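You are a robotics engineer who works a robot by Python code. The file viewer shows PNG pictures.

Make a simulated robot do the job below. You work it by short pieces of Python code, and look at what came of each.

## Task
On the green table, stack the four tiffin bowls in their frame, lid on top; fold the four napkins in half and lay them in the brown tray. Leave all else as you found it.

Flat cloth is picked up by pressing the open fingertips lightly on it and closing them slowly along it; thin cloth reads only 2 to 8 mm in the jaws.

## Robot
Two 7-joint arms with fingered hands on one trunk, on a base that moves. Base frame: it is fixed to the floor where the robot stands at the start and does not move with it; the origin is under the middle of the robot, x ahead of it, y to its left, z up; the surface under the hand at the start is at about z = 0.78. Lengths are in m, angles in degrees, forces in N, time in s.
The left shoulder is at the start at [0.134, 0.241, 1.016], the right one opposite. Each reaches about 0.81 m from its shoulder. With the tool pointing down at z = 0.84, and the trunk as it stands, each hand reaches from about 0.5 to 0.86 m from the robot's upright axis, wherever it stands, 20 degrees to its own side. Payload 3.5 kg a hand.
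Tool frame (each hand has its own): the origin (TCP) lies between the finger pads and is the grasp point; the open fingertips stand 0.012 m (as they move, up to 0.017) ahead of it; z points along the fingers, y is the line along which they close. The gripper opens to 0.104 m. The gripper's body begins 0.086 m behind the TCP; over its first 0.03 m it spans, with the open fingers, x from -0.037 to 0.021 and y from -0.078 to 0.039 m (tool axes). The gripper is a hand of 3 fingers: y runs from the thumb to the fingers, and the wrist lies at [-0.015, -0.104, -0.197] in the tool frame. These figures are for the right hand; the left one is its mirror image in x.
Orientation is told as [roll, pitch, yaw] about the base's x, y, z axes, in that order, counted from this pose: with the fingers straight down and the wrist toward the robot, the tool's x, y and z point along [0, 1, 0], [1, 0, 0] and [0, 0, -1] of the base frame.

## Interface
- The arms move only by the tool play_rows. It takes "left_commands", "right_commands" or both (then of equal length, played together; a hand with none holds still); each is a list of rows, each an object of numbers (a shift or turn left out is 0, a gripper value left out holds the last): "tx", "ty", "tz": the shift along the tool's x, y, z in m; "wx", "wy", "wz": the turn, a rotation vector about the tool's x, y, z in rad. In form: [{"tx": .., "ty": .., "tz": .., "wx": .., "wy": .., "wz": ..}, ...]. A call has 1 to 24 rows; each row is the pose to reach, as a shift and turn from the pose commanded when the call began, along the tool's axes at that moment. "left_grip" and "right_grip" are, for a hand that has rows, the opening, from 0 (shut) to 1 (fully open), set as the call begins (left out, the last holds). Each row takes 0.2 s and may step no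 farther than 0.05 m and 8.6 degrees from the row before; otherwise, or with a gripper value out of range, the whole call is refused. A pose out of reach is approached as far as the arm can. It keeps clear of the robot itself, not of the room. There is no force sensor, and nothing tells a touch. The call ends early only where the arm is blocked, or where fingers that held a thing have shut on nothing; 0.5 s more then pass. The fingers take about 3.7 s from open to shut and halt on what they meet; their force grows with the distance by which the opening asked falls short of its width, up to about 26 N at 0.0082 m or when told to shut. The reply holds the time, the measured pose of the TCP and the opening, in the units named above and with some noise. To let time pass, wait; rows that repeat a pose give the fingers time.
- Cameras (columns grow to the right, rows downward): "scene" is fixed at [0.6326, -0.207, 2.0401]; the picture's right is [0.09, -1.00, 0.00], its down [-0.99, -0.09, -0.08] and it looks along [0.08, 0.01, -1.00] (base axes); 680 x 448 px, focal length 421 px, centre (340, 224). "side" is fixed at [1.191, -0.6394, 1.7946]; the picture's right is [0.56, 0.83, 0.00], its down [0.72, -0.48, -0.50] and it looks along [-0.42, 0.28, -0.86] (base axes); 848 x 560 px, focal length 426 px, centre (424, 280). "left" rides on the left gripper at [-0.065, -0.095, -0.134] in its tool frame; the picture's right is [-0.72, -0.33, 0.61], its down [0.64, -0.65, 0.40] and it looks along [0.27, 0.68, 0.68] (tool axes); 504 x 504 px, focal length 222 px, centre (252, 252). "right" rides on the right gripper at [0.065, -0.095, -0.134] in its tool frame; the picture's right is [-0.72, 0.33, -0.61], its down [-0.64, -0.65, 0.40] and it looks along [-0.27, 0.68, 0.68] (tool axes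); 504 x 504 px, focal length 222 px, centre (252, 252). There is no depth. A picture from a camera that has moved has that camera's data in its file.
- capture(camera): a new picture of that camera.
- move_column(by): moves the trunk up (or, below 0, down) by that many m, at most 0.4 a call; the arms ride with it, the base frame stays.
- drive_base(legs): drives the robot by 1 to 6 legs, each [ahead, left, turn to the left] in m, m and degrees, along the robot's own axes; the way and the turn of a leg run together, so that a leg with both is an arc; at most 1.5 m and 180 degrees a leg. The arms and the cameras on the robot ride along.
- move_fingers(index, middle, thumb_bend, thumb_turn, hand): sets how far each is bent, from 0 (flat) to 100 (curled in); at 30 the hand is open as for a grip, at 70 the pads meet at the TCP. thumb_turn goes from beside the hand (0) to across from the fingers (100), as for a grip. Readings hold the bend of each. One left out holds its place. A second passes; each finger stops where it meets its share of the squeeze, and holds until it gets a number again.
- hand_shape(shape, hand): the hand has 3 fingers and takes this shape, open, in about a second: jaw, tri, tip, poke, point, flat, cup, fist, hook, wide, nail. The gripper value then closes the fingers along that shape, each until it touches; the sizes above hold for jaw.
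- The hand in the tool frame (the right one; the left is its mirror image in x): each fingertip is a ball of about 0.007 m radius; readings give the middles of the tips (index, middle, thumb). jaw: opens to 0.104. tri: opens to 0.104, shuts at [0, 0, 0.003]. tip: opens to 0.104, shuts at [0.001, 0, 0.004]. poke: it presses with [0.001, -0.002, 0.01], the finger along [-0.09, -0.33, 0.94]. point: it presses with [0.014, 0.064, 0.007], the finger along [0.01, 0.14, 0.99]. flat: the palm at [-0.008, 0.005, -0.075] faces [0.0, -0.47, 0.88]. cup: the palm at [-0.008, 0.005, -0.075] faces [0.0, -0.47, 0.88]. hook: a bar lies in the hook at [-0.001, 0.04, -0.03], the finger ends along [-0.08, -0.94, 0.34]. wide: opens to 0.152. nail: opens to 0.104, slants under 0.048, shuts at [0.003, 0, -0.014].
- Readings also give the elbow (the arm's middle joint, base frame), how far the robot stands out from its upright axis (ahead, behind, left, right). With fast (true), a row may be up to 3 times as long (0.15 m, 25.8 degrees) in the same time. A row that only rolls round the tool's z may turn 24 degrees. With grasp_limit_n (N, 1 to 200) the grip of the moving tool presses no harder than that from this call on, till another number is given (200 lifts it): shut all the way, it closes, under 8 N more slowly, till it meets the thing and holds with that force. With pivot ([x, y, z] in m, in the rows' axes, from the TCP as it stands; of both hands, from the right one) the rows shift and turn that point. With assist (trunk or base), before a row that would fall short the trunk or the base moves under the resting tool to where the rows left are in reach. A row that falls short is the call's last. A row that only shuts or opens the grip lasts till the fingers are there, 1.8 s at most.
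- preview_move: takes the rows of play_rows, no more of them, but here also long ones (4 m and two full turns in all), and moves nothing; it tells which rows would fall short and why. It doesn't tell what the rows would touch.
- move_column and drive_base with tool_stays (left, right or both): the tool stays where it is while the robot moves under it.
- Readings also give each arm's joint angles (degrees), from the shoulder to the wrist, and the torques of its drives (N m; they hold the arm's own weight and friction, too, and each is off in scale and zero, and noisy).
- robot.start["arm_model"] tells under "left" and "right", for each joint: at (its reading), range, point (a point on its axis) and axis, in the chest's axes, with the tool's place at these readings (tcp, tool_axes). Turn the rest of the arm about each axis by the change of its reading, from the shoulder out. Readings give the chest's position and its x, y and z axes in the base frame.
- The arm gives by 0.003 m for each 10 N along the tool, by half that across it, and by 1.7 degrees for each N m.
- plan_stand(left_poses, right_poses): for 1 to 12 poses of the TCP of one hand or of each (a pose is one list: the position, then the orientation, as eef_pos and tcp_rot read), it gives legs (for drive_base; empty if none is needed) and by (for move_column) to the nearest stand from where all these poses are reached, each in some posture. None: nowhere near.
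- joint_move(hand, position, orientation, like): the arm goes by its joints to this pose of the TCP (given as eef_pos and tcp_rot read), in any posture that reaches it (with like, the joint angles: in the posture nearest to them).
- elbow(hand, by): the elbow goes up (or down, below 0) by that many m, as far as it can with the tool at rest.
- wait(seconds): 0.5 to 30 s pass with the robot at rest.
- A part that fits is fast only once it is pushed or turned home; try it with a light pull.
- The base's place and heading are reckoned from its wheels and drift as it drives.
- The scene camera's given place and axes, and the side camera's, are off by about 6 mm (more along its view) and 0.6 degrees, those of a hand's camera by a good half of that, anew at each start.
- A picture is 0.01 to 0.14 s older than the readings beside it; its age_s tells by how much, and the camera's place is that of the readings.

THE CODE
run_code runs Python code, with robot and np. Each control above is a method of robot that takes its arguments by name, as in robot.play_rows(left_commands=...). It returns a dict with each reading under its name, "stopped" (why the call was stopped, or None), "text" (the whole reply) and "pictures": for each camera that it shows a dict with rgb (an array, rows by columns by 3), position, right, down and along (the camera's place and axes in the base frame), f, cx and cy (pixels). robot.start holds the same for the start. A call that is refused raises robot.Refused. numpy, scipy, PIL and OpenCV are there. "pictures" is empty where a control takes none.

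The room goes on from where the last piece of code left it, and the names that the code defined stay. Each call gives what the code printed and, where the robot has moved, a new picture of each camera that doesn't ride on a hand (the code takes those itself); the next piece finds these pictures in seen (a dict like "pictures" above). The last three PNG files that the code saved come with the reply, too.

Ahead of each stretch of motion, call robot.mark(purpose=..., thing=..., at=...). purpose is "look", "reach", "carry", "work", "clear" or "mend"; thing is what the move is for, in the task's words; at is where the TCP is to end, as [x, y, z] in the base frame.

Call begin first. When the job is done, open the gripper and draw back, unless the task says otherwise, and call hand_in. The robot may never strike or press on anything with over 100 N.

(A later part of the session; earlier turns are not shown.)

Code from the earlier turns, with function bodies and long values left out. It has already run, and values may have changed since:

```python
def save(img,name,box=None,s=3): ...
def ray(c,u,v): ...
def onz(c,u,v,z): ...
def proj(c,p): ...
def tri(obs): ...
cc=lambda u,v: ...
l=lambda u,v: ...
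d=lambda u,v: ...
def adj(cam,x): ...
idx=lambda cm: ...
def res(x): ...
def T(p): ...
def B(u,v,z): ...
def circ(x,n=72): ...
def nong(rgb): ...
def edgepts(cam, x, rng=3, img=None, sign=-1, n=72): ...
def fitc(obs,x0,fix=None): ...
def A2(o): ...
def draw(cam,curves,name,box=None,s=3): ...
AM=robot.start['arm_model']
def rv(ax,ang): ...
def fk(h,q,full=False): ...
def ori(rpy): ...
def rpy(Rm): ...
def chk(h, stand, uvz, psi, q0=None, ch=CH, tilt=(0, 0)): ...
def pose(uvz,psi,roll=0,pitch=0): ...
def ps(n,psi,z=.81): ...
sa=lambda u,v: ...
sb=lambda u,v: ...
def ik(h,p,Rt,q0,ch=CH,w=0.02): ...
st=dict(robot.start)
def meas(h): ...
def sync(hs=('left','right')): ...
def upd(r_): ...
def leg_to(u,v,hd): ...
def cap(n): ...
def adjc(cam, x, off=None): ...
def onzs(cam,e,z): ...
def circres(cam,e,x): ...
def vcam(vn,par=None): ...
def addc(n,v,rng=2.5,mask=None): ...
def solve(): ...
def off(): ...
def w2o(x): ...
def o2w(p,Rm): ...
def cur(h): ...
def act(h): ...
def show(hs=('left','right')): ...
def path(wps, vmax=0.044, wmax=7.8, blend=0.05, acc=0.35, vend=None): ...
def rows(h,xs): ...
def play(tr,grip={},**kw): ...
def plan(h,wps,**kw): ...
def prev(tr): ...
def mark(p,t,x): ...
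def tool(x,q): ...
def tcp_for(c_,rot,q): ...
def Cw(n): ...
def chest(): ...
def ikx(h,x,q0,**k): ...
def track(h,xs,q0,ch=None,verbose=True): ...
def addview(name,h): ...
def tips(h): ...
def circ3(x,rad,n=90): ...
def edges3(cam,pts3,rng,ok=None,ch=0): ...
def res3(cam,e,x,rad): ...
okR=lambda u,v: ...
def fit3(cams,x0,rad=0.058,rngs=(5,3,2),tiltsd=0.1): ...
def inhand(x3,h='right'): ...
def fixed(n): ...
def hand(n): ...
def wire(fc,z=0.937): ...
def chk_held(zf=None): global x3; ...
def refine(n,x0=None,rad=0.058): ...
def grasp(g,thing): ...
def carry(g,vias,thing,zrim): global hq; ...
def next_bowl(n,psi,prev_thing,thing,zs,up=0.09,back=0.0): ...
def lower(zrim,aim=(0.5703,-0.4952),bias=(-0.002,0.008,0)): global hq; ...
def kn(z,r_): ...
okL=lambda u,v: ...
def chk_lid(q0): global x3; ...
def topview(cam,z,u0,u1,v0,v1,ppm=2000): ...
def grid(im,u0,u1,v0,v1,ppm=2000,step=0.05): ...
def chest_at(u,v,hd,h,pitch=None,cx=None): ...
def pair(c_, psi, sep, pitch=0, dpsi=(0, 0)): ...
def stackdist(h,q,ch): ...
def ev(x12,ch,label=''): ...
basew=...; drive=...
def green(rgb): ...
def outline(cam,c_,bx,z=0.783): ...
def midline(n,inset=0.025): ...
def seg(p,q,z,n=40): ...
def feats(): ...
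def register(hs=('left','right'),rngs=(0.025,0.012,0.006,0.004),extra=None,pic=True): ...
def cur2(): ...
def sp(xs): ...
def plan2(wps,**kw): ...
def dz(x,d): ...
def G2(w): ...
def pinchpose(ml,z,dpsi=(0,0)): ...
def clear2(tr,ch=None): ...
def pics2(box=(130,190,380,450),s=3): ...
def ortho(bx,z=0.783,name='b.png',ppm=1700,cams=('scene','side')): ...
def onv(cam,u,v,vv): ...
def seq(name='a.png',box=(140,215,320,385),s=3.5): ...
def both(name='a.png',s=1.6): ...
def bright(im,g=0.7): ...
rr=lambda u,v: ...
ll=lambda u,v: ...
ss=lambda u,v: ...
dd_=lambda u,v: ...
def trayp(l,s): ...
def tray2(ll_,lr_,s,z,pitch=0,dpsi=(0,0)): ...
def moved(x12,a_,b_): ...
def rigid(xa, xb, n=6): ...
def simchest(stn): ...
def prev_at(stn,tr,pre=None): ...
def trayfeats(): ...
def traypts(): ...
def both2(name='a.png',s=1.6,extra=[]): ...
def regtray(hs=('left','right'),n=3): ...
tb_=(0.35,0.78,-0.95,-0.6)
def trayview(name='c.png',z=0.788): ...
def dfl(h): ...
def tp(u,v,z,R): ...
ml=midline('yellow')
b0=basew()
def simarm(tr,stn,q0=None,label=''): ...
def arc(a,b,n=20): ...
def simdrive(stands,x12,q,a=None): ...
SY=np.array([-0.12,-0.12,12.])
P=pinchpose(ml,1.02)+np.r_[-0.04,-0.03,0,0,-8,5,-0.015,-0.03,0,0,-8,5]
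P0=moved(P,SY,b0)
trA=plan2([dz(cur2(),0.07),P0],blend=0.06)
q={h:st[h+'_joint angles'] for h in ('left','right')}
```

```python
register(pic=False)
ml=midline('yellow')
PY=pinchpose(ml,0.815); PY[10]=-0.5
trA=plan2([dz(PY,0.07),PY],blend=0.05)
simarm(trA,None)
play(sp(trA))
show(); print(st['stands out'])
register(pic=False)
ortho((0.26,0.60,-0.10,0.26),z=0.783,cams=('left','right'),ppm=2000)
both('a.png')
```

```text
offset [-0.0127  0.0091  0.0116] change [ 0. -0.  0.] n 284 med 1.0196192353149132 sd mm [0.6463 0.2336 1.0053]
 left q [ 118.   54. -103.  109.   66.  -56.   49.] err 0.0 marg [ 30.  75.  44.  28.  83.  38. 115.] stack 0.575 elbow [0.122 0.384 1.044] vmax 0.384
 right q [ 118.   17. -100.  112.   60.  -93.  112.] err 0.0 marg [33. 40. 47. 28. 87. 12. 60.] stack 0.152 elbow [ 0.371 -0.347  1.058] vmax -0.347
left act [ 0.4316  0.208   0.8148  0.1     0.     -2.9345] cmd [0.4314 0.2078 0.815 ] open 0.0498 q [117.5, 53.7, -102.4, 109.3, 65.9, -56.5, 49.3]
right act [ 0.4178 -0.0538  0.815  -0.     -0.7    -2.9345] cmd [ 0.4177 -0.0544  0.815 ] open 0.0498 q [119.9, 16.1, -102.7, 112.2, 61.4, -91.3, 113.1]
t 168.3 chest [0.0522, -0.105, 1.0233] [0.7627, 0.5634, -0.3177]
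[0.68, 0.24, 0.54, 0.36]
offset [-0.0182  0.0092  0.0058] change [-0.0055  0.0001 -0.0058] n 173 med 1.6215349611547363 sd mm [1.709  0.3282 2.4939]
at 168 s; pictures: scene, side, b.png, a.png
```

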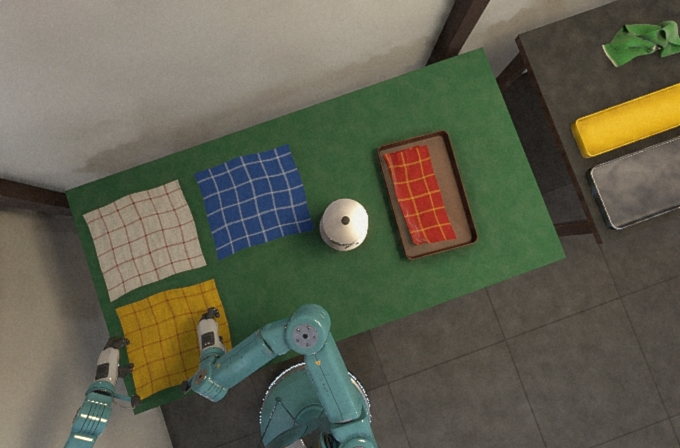

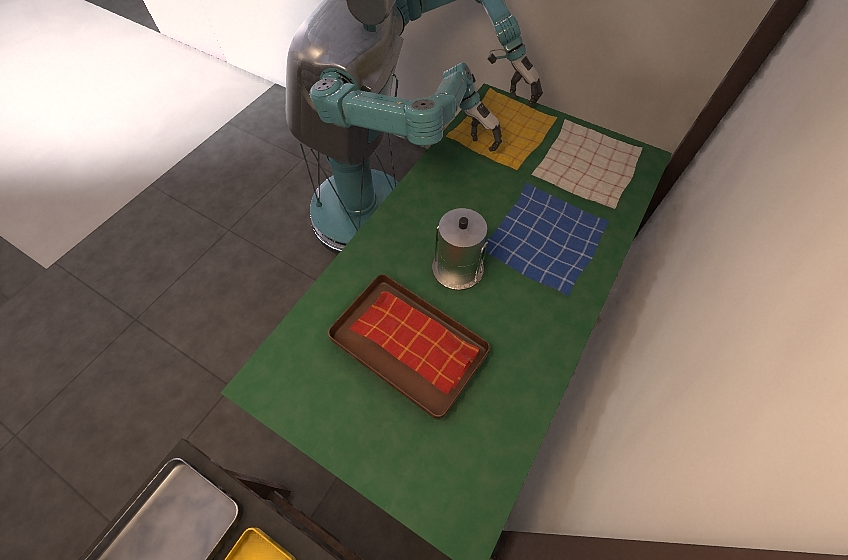

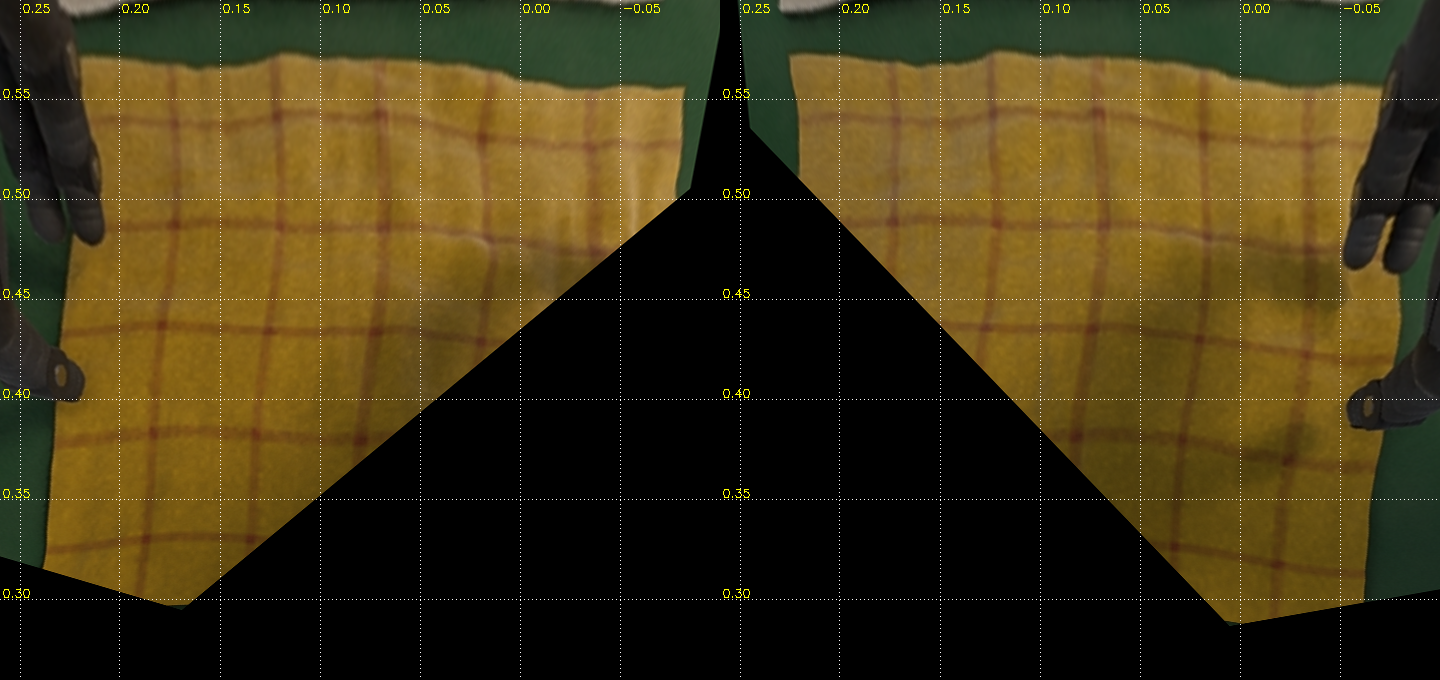

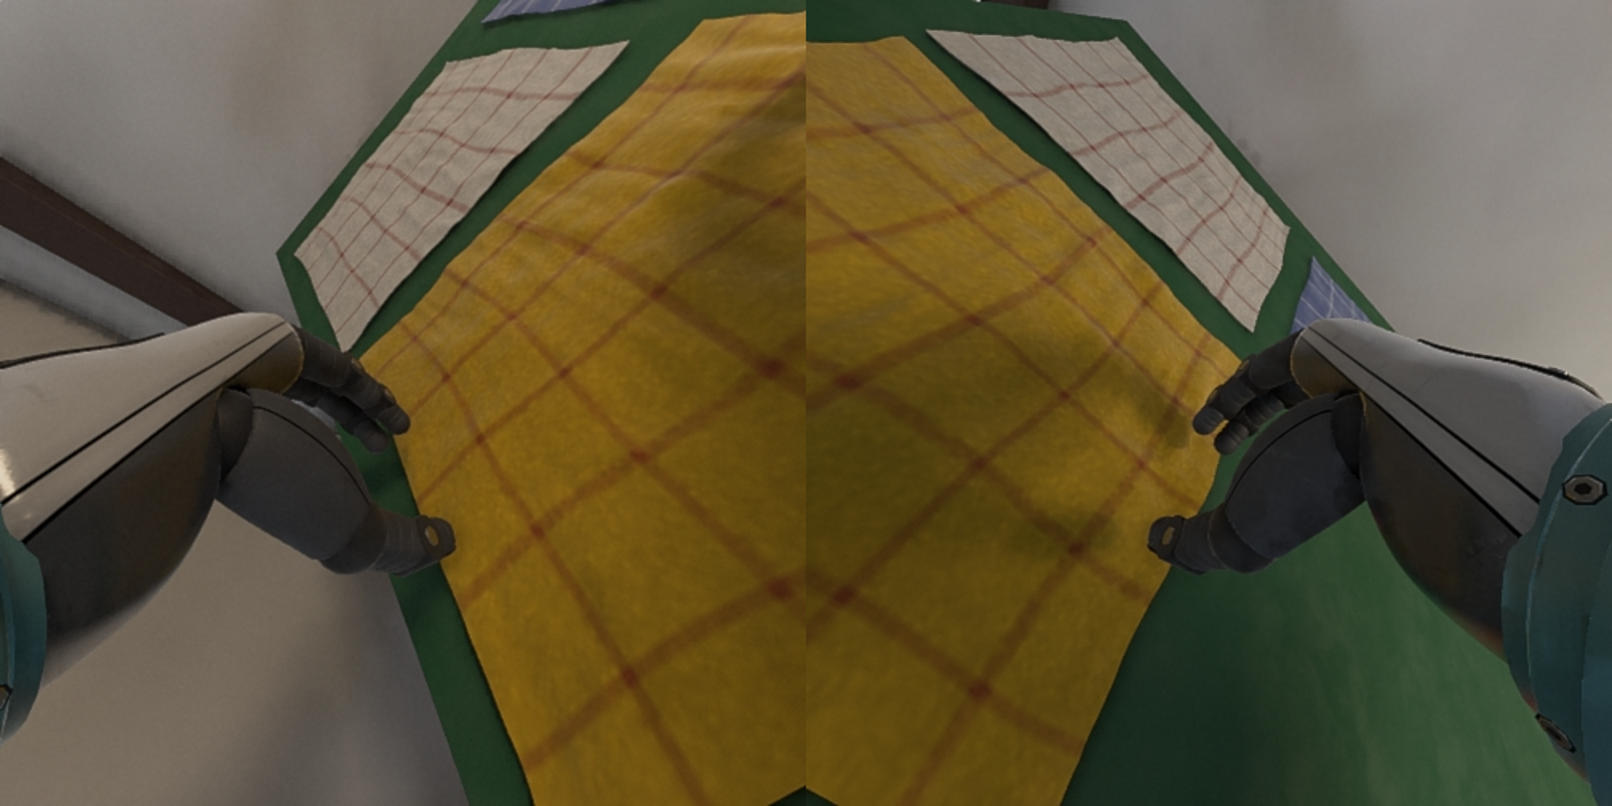

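```python
PY=np.array([0.4335,0.204,0.789,0,0,-3.5, 0.4195,-0.054,0.789,0,-0.5,-3.5])
f0={h:np.array(st[h+'_fingertips']) for h in ('left','right')}
mark('reach','yellow napkin',PY[:3])
play(sp(plan2([dz(PY,0.012),PY],vmax=0.008,blend=0.005)))
def rep():
    for h in ('left','right'):
        a=act(h); f=np.array(st[h+'_fingertips'])
        print(h,'dfl',dfl(h),'rot',a[3:].round(1),'open',st[h+'_opening'],'tips y',(f[:,1]*1000).round(1),'z',(f[:,2]*1000).round(1),'world z',np.round([tool(a,p)[2] for p in f],4))
print(f0); rep()
SEQ2=[(hand('left'),hand('right'))]
def seq2(name='a.png',s=2.6,last=5):
    from PIL import Image
    rows_=[]
    for i,box in enumerate([(184,215,364,400),(140,215,320,400)]):
        ims=[np.array(Image.fromarray(bright(p[i]['rgb'],0.65).astype(np.uint8)).crop(box).resize((int(180*s),int(185*s)),Image.LANCZOS)) for p in SEQ2[-last:]]
        rows_.append(np.hstack(ims))
    Image.fromarray(np.vstack(rows_)).save(name)
seq2()
```

```text
{'left': array([[-0.0055,  0.0312,  0.004 ],
       [ 0.0111,  0.0311,  0.0043],
       [ 0.0002, -0.0334,  0.0033]]), 'right': array([[ 0.0058,  0.0325,  0.004 ],
       [-0.0109,  0.0323,  0.0045],
       [-0.0004, -0.033 ,  0.0026]])}
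left dfl [0.8 0.2 3.6] rot [ 0.2 -0.3 -3.3] open 0.0502 tips y [ 31.2  31.1 -33.4] z [4.  4.3 3.3] world z [0.7887 0.7885 0.7891]
right dfl [0.1 0.6 3.3] rot [ 0.2 -0.7 -3.3] open 0.0502 tips y [ 32.5  32.3 -33. ] z [4.  4.5 2.6] world z [0.7887 0.7882 0.7893]
at 170 s; pictures: scene, side, a.png
```

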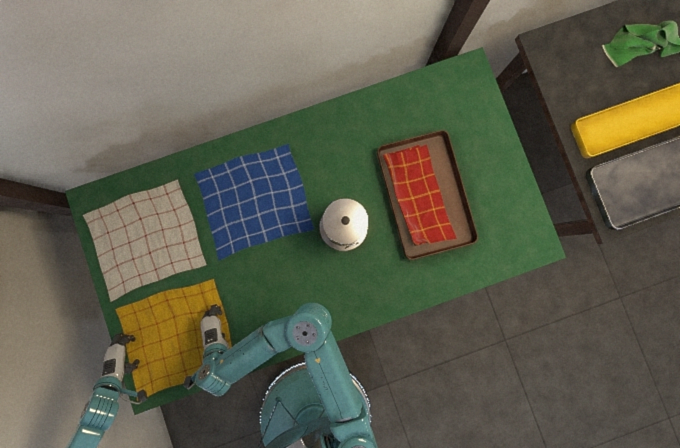

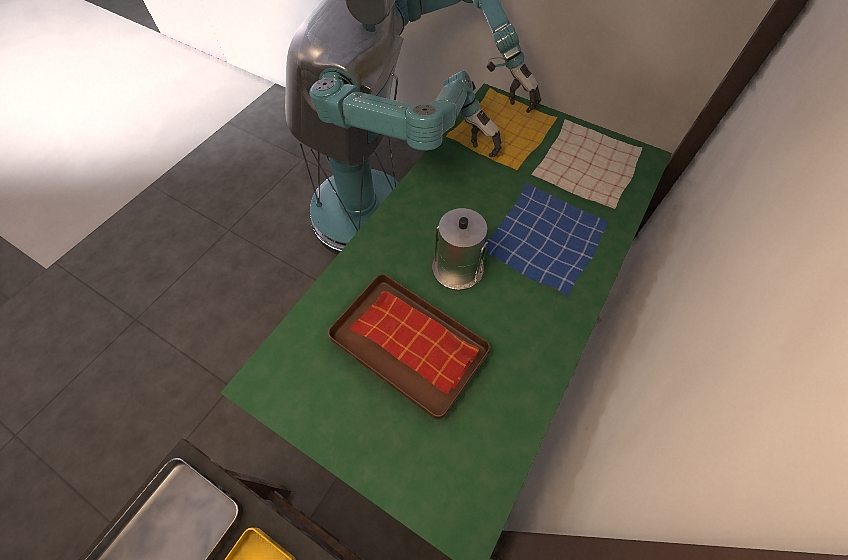

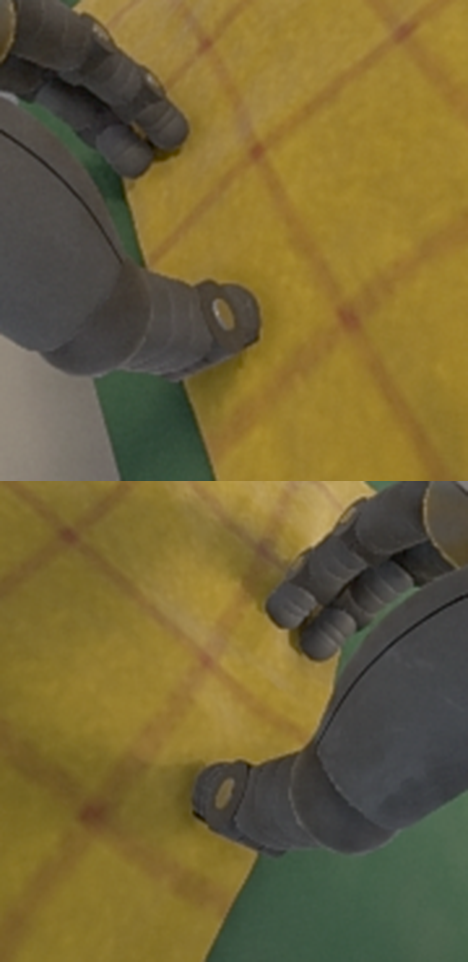

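```python
mark('work','yellow napkin',PY[:3])
def step(w,x=None,n=1,lim=20):
    x=cur2() if x is None else x
    ww=np.broadcast_to(w,2)
    play(sp(np.array([x]*n)),grip={'left':ww[0]/0.104,'right':ww[1]/0.152},grasp_limit_n=lim)
    SEQ2.append((hand('left'),hand('right'))); print('t',st['time_s'],st['stopped']); rep()
step(0.044); step(0.038)
seq2()
```

```text
STOPPED: stopped in row 1 (right hand): the held thing left the tool; the commanded pose is now the measured one
time_s: 171.7
left_eef_pos: [0.3315, 0.36, 0.7926]
left_tcp_rot: [0.2, -0.6, 21.0]
left_opening: 0.0255
left_shape: jaw
left_bend: [62.0, 60.0, 60.0, 100.0]
left_fingertips: [[-0.0065, 0.0166, 0.0033], [0.0106, 0.0201, 0.0037], [0.0007, -0.0181, 0.0016]]
left_joint angles: [114.3, 52.4, -102.7, 108.9, 61.5, -54.7, 51.9]
left_joint torques: [11.1, -0.66, 5.7, 0.03, -0.08, 0.01, 0.1]
left_elbow: [-0.042, 0.401, 1.031]
right_eef_pos: [0.4246, 0.1198, 0.7928]
right_tcp_rot: [0.2, -0.9, 21.0]
right_opening: 0.0475
right_shape: wide
right_bend: [53.0, 51.0, 51.0, 100.0]
right_fingertips: [[0.0061, 0
t 171.7 stopped in row 1 (right hand): the held thing left the tool; the commanded pose is now the measured one
left dfl [0. 0. 0.] rot [ 0.2 -0.6 -3.4] open 0.0255 tips y [ 16.6  20.1 -18.1] z [3.3 3.7 1.6] world z [0.7895 0.7891 0.7908]
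right dfl [0. 0. 0.] rot [ 0.2 -0.9 -3.4] open 0.0475 tips y [ 28.8  30.6 -34.6] z [4.2 4.9 2.8] world z [0.7891 0.7883 0.7895]
t 177.6 None
left dfl [-0.4 -0.1 -0.1] rot [ 0.2 -0.4 -3.4] open 0.0445 tips y [ 29.8  28.6 -29.9] z [4.6 3.4 3.3] world z [0.7881 0.7893 0.789 ]
right dfl [-0.1 -0.3  0.2] rot [ 0.2 -0.8 -3.4] open 0.0365 tips y [ 25.6  25.2 -26.1] z [3.8 4.4 3.7] world z [0.7896 0.7889 0.7889]
at 178 s; pictures: scene, side, a.png
```

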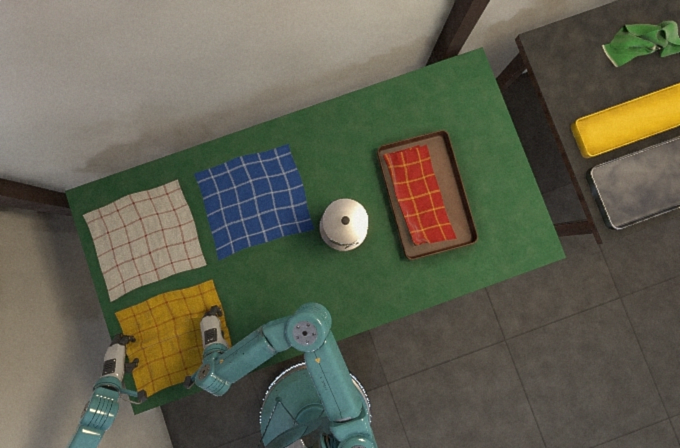

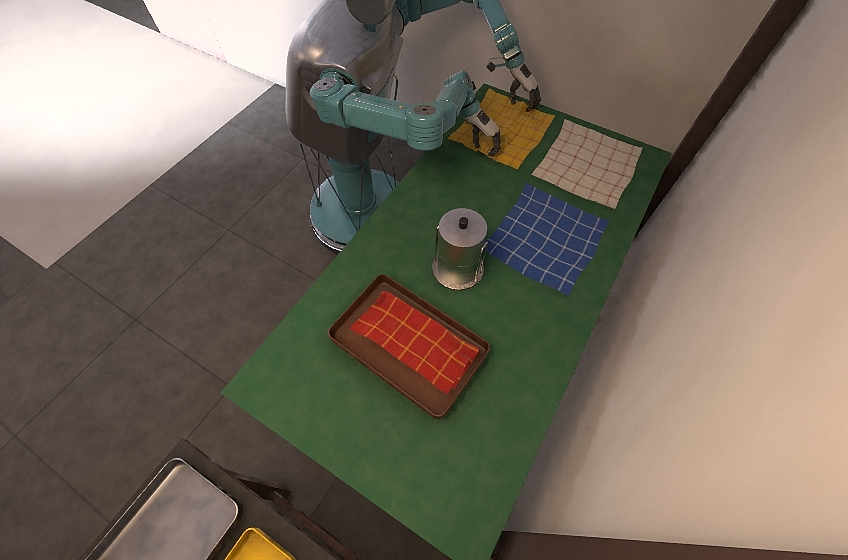

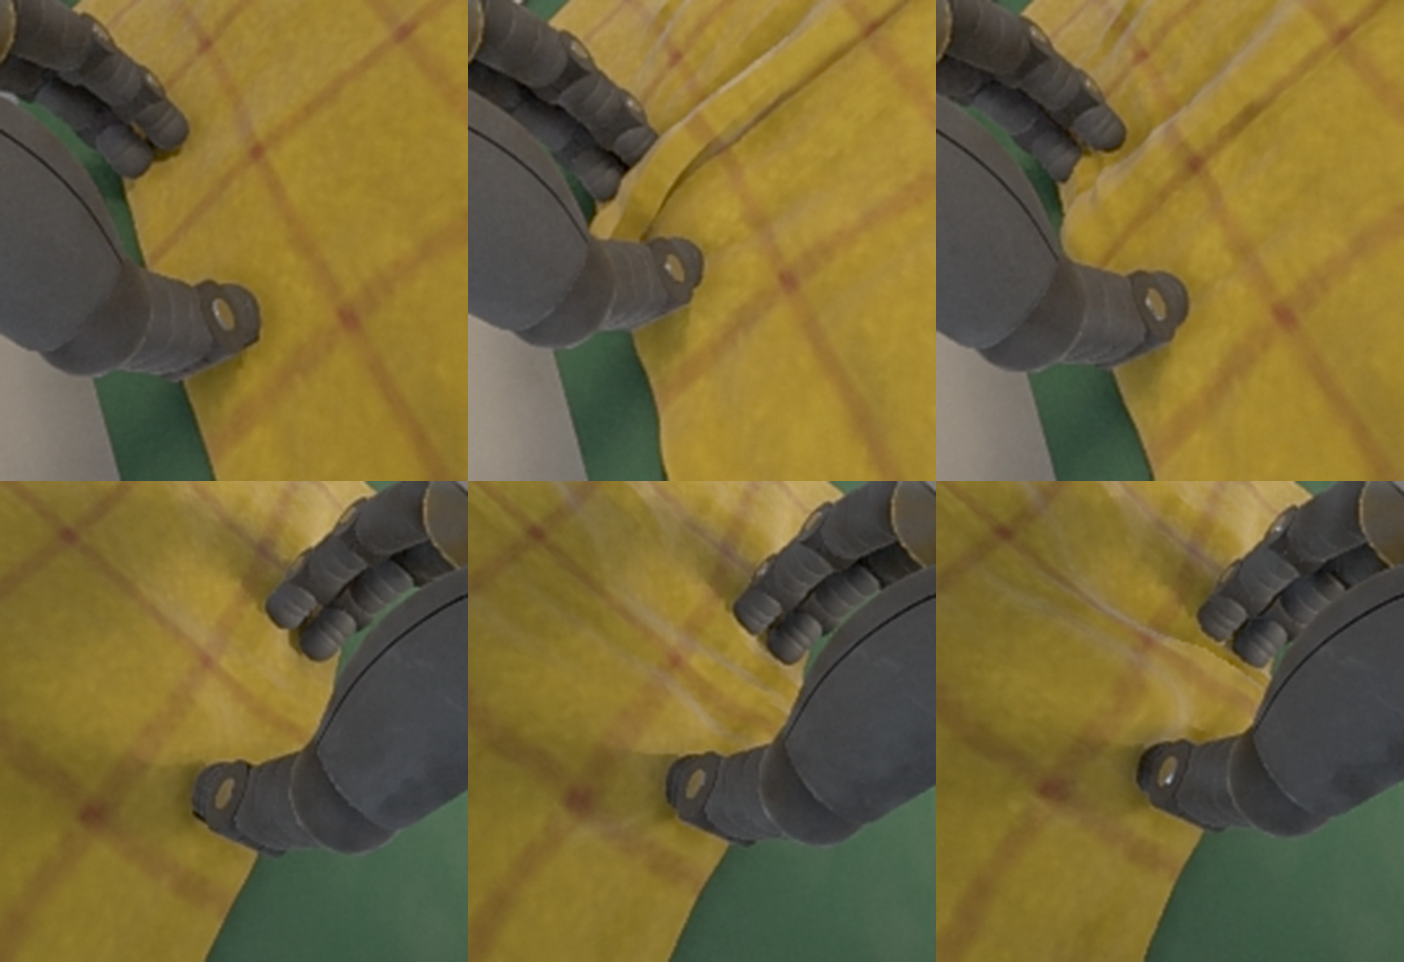

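```python
PY=np.array([0.4335,0.204,0.789,0,0,-3.5, 0.4195,-0.054,0.789,0,-0.7,-3.5])
play(sp(np.array([PY])))
rep()
play(sp(np.array([dz(PY,-0.0006)])),grip={'left':0,'right':0},grasp_limit_n=20)
SEQ2.append((hand('left'),hand('right'))); print('t',st['time_s'],st['stopped']); rep()
upd(robot.wait(seconds=0.6))
SEQ2.append((hand('left'),hand('right'))); print('t',st['time_s'],st['stopped']); rep()
seq2(last=3)
ortho((0.26,0.60,-0.10,0.26),z=0.783,cams=('left','right'),ppm=2000)
```

```text
left dfl [0.6 0.  3.3] rot [-0.2 -0.2 -3.4] open 0.0452 tips y [ 29.8  28.6 -29.9] z [4.6 3.4 3.3] world z [0.7878 0.789  0.7889]
right dfl [0.5 0.4 3.5] rot [ 0.2 -0.7 -3.4] open 0.0376 tips y [ 25.6  27.7 -26.1] z [3.8 4.4 3.7] world z [0.789  0.7884 0.7885]
t 183.8 None
left dfl [0.  0.5 3.7] rot [-0.1 -0.3 -3.3] open 0.0452 tips y [ 29.8  28.6 -30. ] z [4.6 3.4 1.6] world z [0.7877 0.7888 0.7903]
right dfl [-1.8  0.8  2.8] rot [ 0.1 -0.6 -3.3] open 0.0004 tips y [ 0.4  3.7 -8.8] z [2.5 0.5 1.8] world z [0.7887 0.7907 0.7893]
t 184.4 None
left dfl [-0.1  0.3  3.9] rot [-0.1  0.  -3.3] open 0.0448 tips y [ 29.8  29.4 -28.7] z [4.6 4.6 2.6] world z [0.7877 0.7877 0.7897]
right dfl [-1.9  0.8  2.8] rot [ 0.1 -0.6 -3.3] open 0.0004 tips y [ 0.4  3.7 -8.8] z [2.5 0.5 1.8] world z [0.7887 0.7907 0.7893]
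at 184 s; pictures: scene, side, a.png, b.png
```

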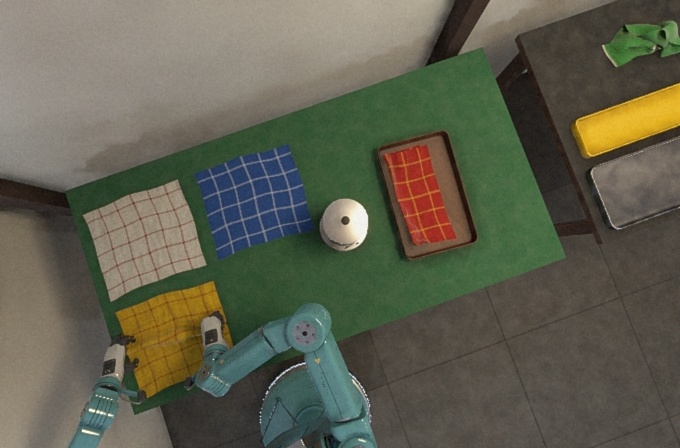

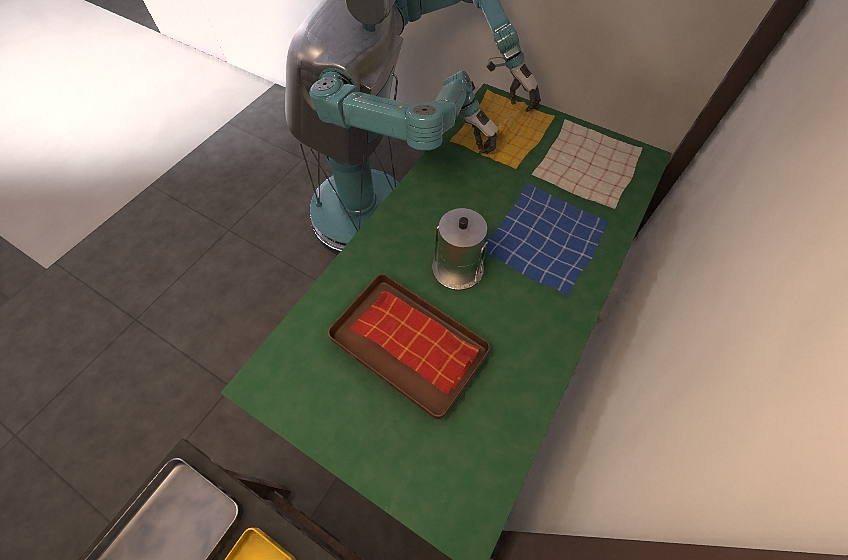

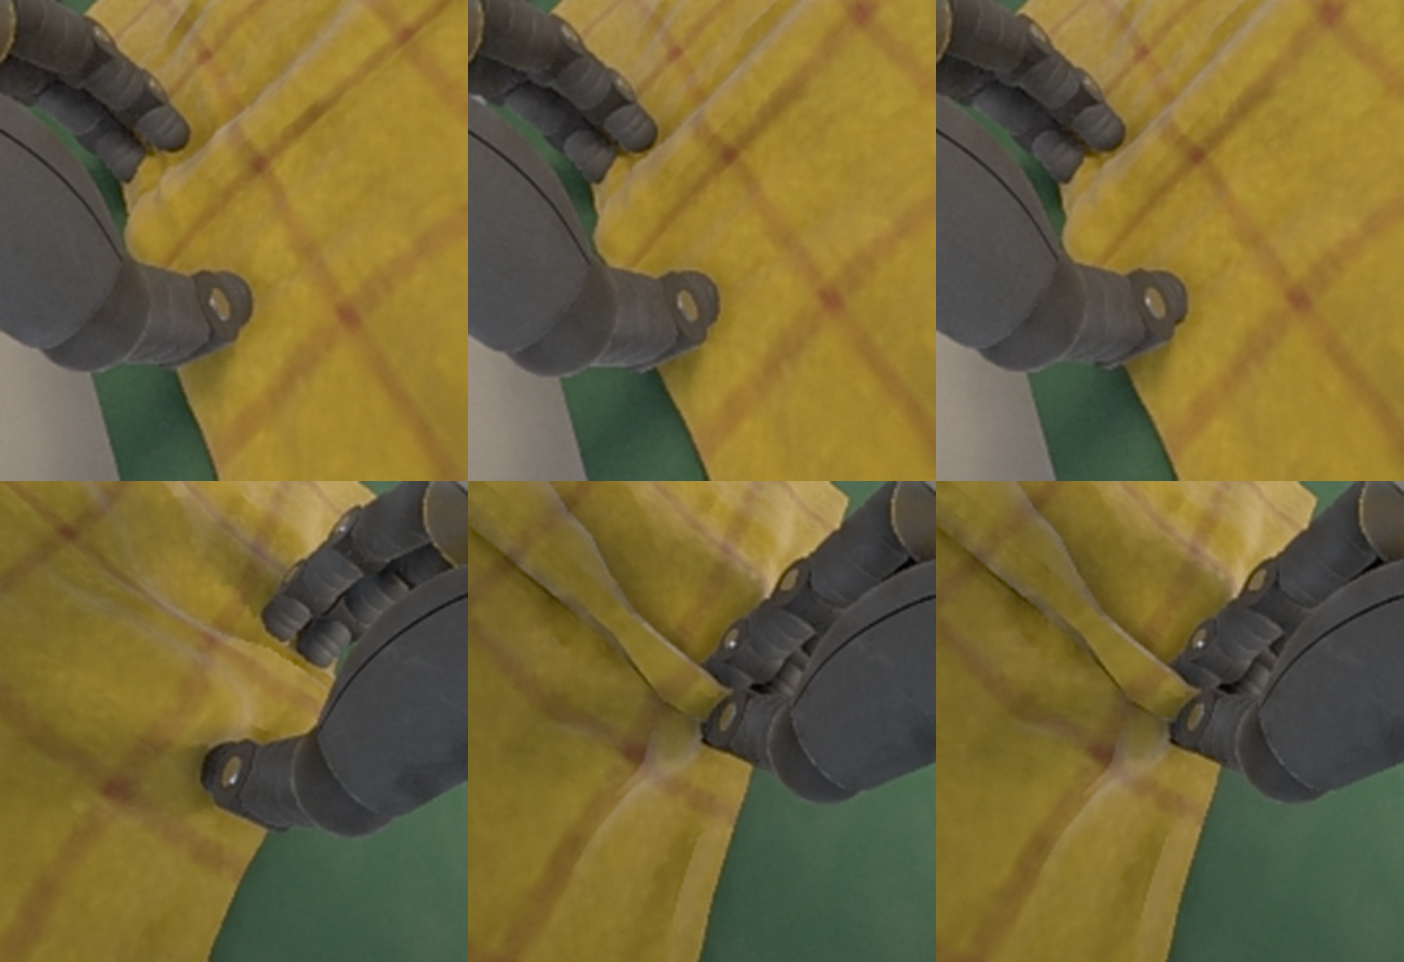

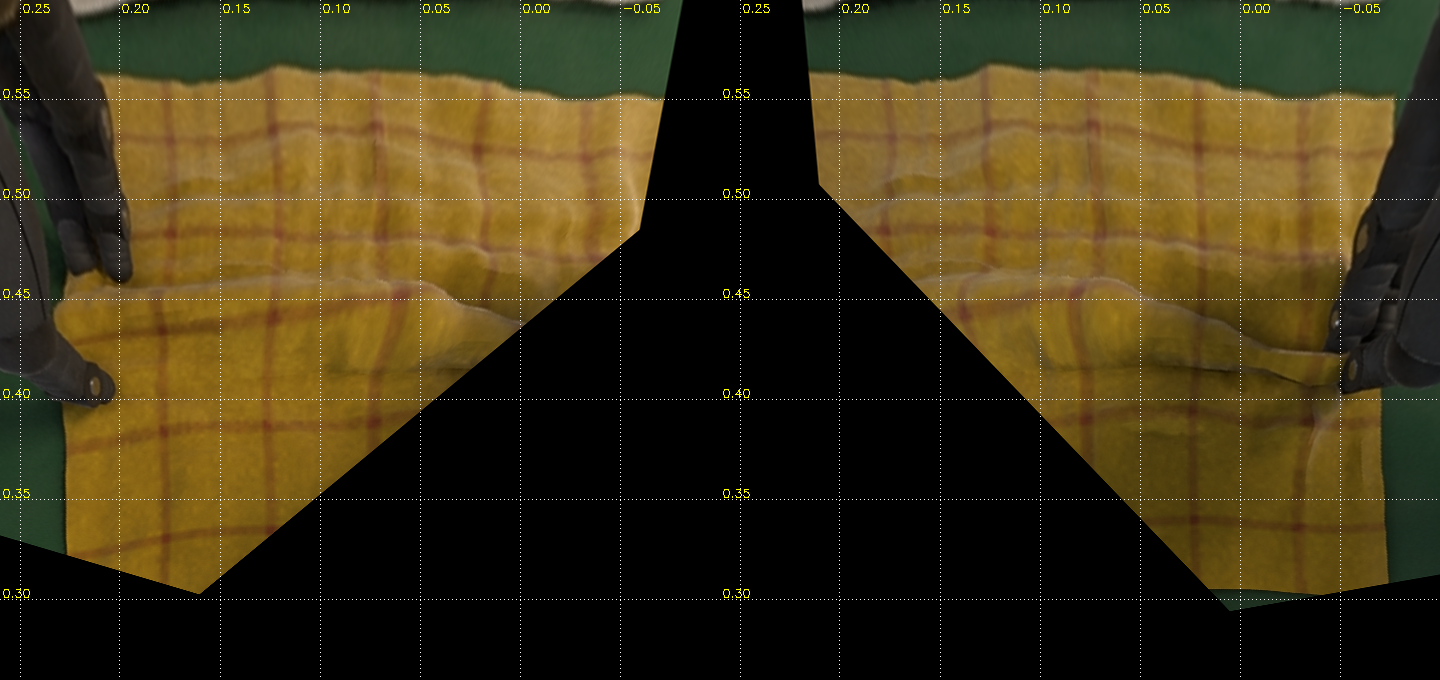

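```python
x=cur('left').copy(); x[2]=0.7903
play({'left':np.array([x,x,x])},grip={'left':0},grasp_limit_n=26)
SEQ2.append((hand('left'),hand('right'))); print('t',st['time_s'],st['stopped']); rep()
seq2(last=3)
```

```text
t 185.2 None
left dfl [-0.5  0.2  2.6] rot [-0.1 -0.2 -3.3] open 0.0433 tips y [ 29.8  29.4 -31.4] z [4.6 4.6 2.4] world z [0.7884 0.7884 0.7904]
right dfl [-1.9  0.8  2.8] rot [-0.  -0.6 -3.3] open 0.0004 tips y [ 0.4  3.7 -8.8] z [2.5 0.5 1.8] world z [0.7887 0.7907 0.7893]
at 185 s; pictures: scene, side, a.png
```

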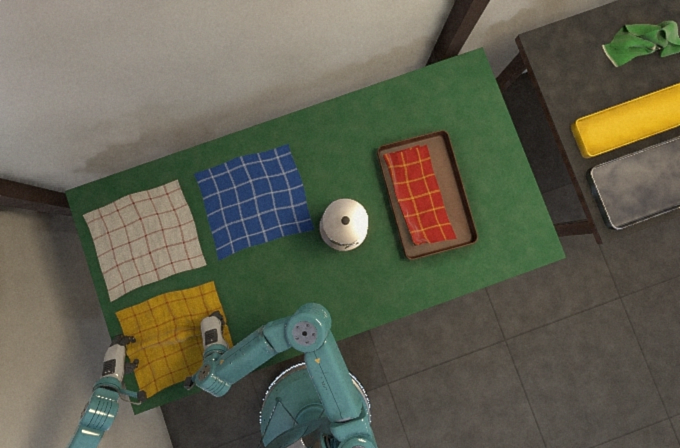

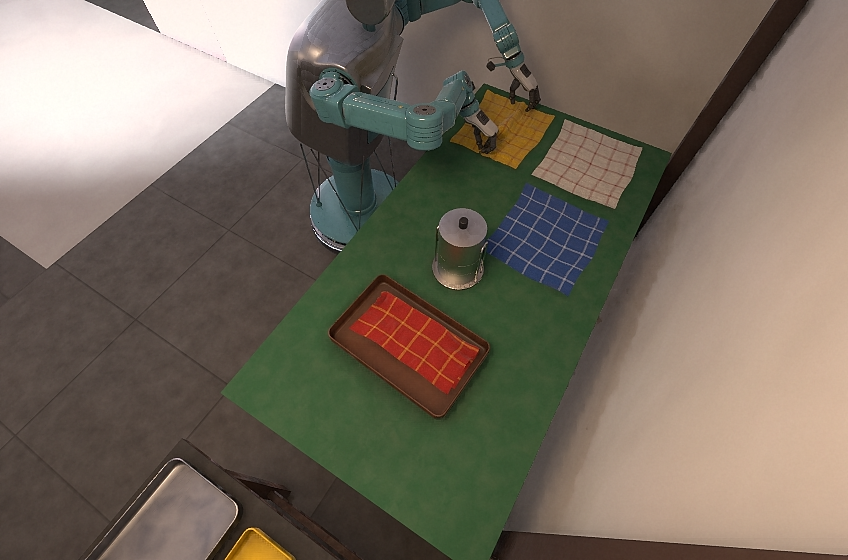

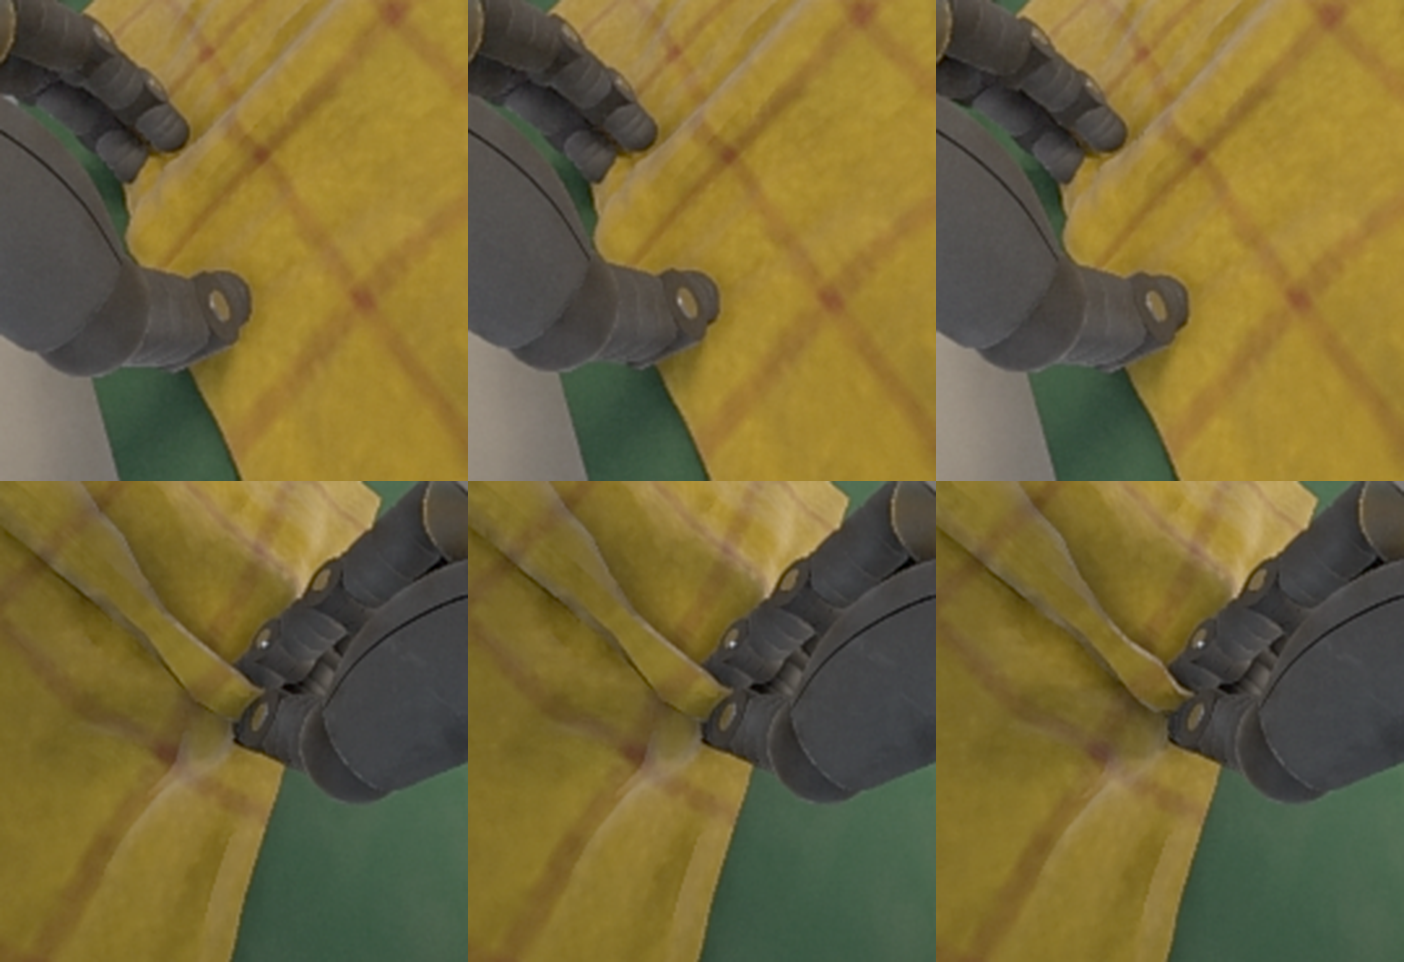

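```python
x=np.array([0.428,0.203,0.790,0,0,-2.5])
up=x.copy(); up[2]=0.800; up[0]=0.431
mark('mend','yellow napkin',x[:3])
play({'left':np.array([up,up,up])},grip={'left':0.053/0.104},grasp_limit_n=20)
rep()
play({'left':plan('left',[x+[0,0,0.005,0,0,0],x],vmax=0.005,blend=0.002)})
SEQ2.append((hand('left'),hand('right'))); rep()
play({'left':np.array([x-[0,0,0.0005,0,0,0]])},grip={'left':0},grasp_limit_n=20)
SEQ2.append((hand('left'),hand('right'))); print('t',st['time_s'],st['stopped']); rep()
seq2(last=3)
ortho((0.26,0.60,-0.10,0.26),z=0.783,cams=('left','right'),ppm=2000)
```

```text
left dfl [ 0.7 -0.5 -1. ] rot [ 0.   0.  -2.5] open 0.0528 tips y [ 33.9  34.  -34.9] z [4.5 4.7 3.1] world z [0.7945 0.7943 0.7959]
right dfl [-1.8  0.9  2.7] rot [-0.  -0.6 -3.3] open 0.0004 tips y [ 0.4  3.7 -8.8] z [2.5 0.5 1.8] world z [0.7886 0.7906 0.7892]
left dfl [ 1.2 -0.   2.5] rot [ 0.1 -0.2 -2.5] open 0.0532 tips y [ 33.9  34.  -34.9] z [4.5 4.7 3.1] world z [0.7881 0.7879 0.7893]
right dfl [-1.8  0.9  2.7] rot [ 0.1 -0.6 -3.3] open 0.0004 tips y [ 0.4  3.7 -8.8] z [2.5 0.5 1.8] world z [0.7886 0.7906 0.7892]
t 190.2 None
left dfl [ 1.2 -0.3  0.6] rot [ 0.  -0.2 -2.5] open 0.022 tips y [ 6.  16.3 -8.1] z [ 1.3  0.7 -2.2] world z [0.7888 0.7895 0.7923]
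right dfl [-1.8  0.9  2.8] rot [ 0.1 -0.6 -3.3] open 0.0004 tips y [ 0.4  3.7 -8.8] z [2.5 0.5 1.8] world z [0.7887 0.7907 0.7893]
at 190 s; pictures: scene, side, a.png, b.png
```

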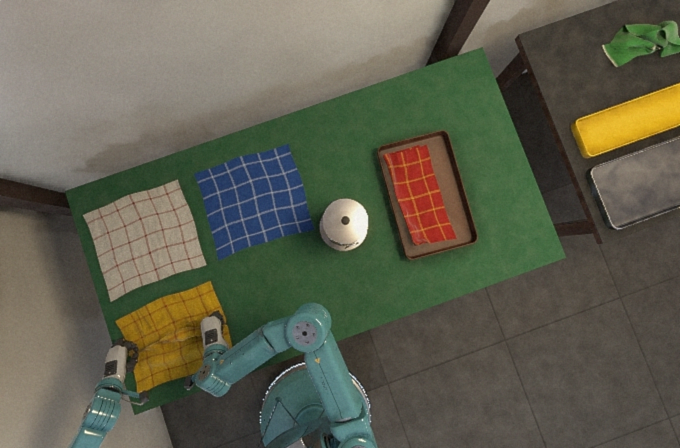

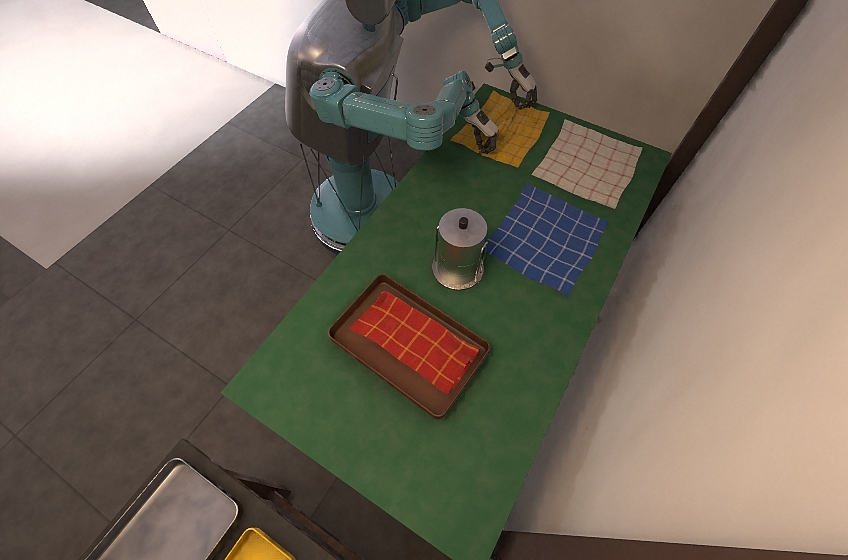

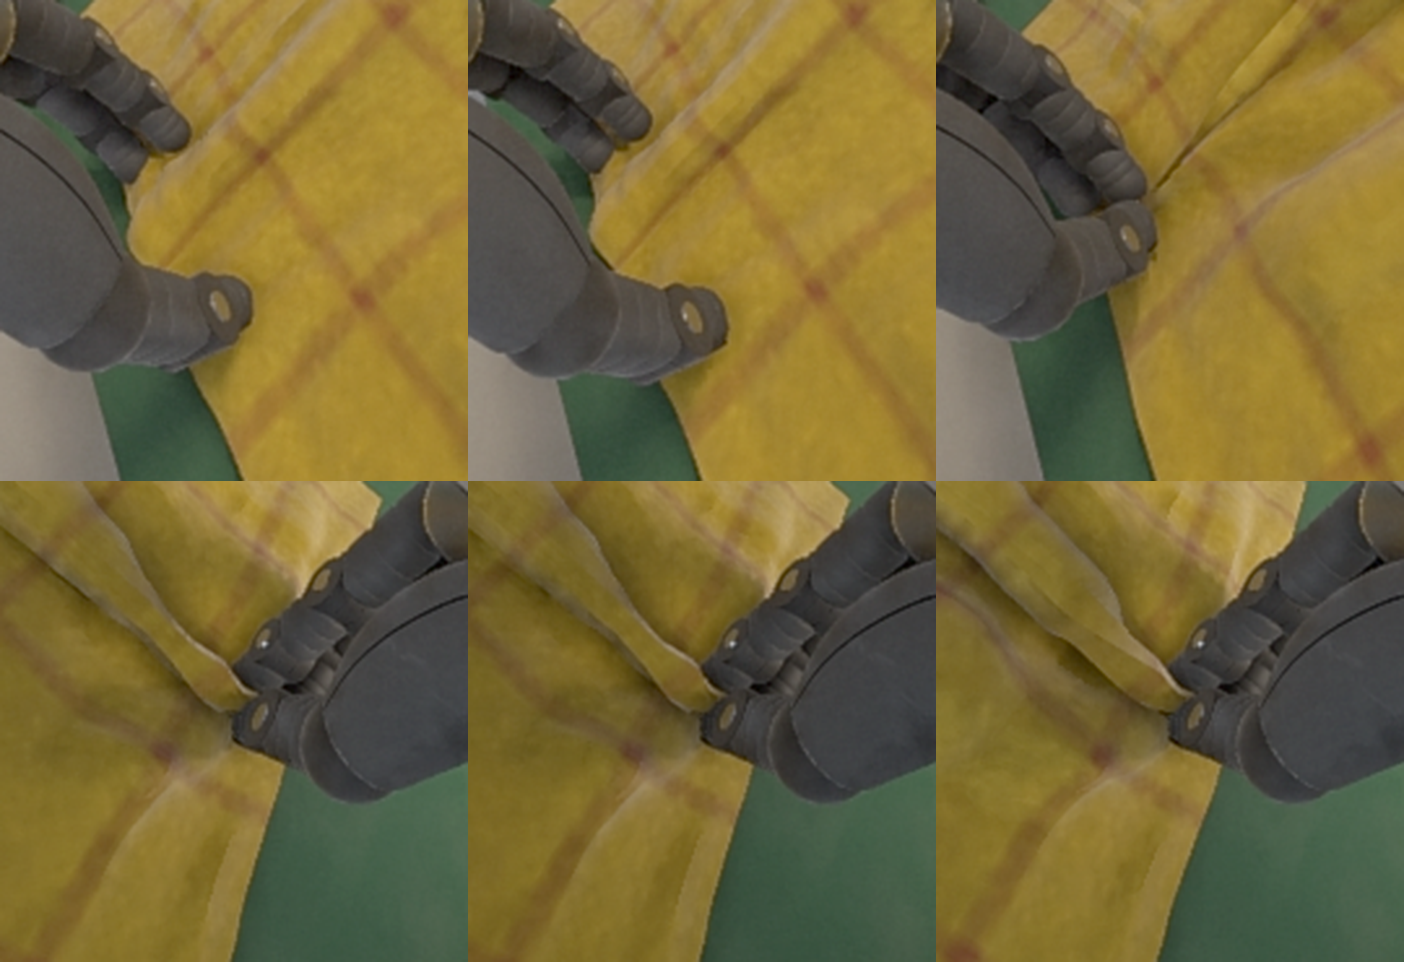

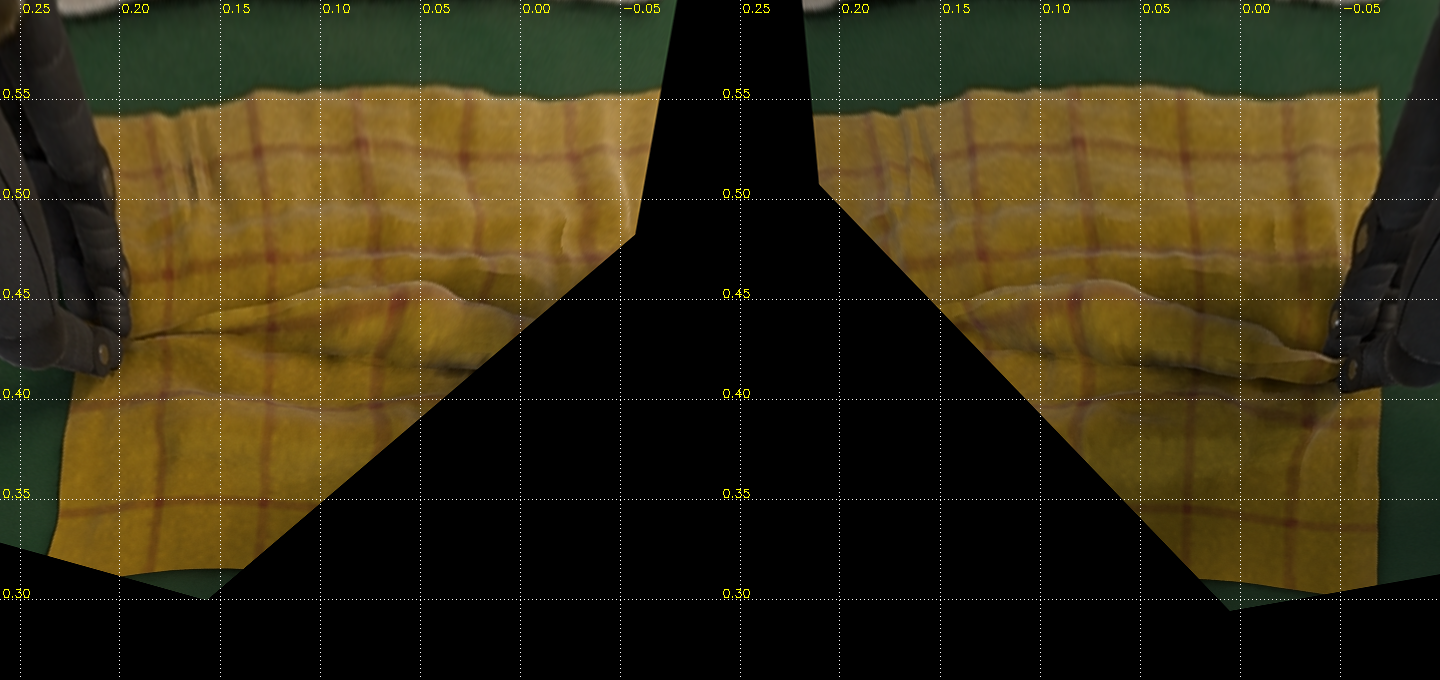

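```python
SEQ2.append((hand('left'),hand('right')))
mark('carry','yellow napkin',cur('left')[:3]+[0,0,0.035])
play(sp(plan2([dz(cur2(),0.04)],vmax=0.012)))
SEQ2.append((hand('left'),hand('right'))); print('t',st['time_s'],st['stopped']); rep()
seq2(last=3)
both('b.png')
```

```text
STOPPED: stopped in row 6 (left hand): the held thing left the tool; the commanded pose is now the measured one
time_s: 191.6
left_eef_pos: [0.3263, 0.3561, 0.8209]
left_tcp_rot: [0.0, 0.0, 21.9]
left_opening: 0.0
left_shape: jaw
left_bend: [71.0, 70.0, 70.0, 100.0]
left_fingertips: [[-0.0064, 0.0006, 0.0038], [0.011, 0.0071, 0.005], [0.0033, -0.0052, 0.0021]]
left_joint angles: [116.6, 53.2, -99.9, 110.5, 65.2, -59.2, 51.2]
left_joint torques: [12.45, -1.61, 6.67, -0.48, -0.25, 0.26, 0.09]
left_elbow: [-0.046, 0.4, 1.04]
right_eef_pos: [0.4239, 0.1182, 0.8208]
right_tcp_rot: [-0.1, -0.8, 21.1]
right_opening: 0.0
right_shape: wide
right_bend: [71.0, 71.0, 67.0, 100.0]
right_fingertips: [[0.0062, 0.0004,
t 191.6 stopped in row 6 (left hand): the held thing left the tool; the commanded pose is now the measured one
left dfl [0. 0. 0.] rot [ 0.   0.  -2.5] open 0.0 tips y [ 0.6  7.1 -5.2] z [3.8 5.  2.1] world z [0.8171 0.8159 0.8188]
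right dfl [0. 0. 0.] rot [-0.1 -0.8 -3.3] open 0.0 tips y [ 0.4  4.9 -7.8] z [2.5 1.1 0.8] world z [0.8183 0.8198 0.8199]
at 192 s; pictures: scene, side, a.png, b.png
```

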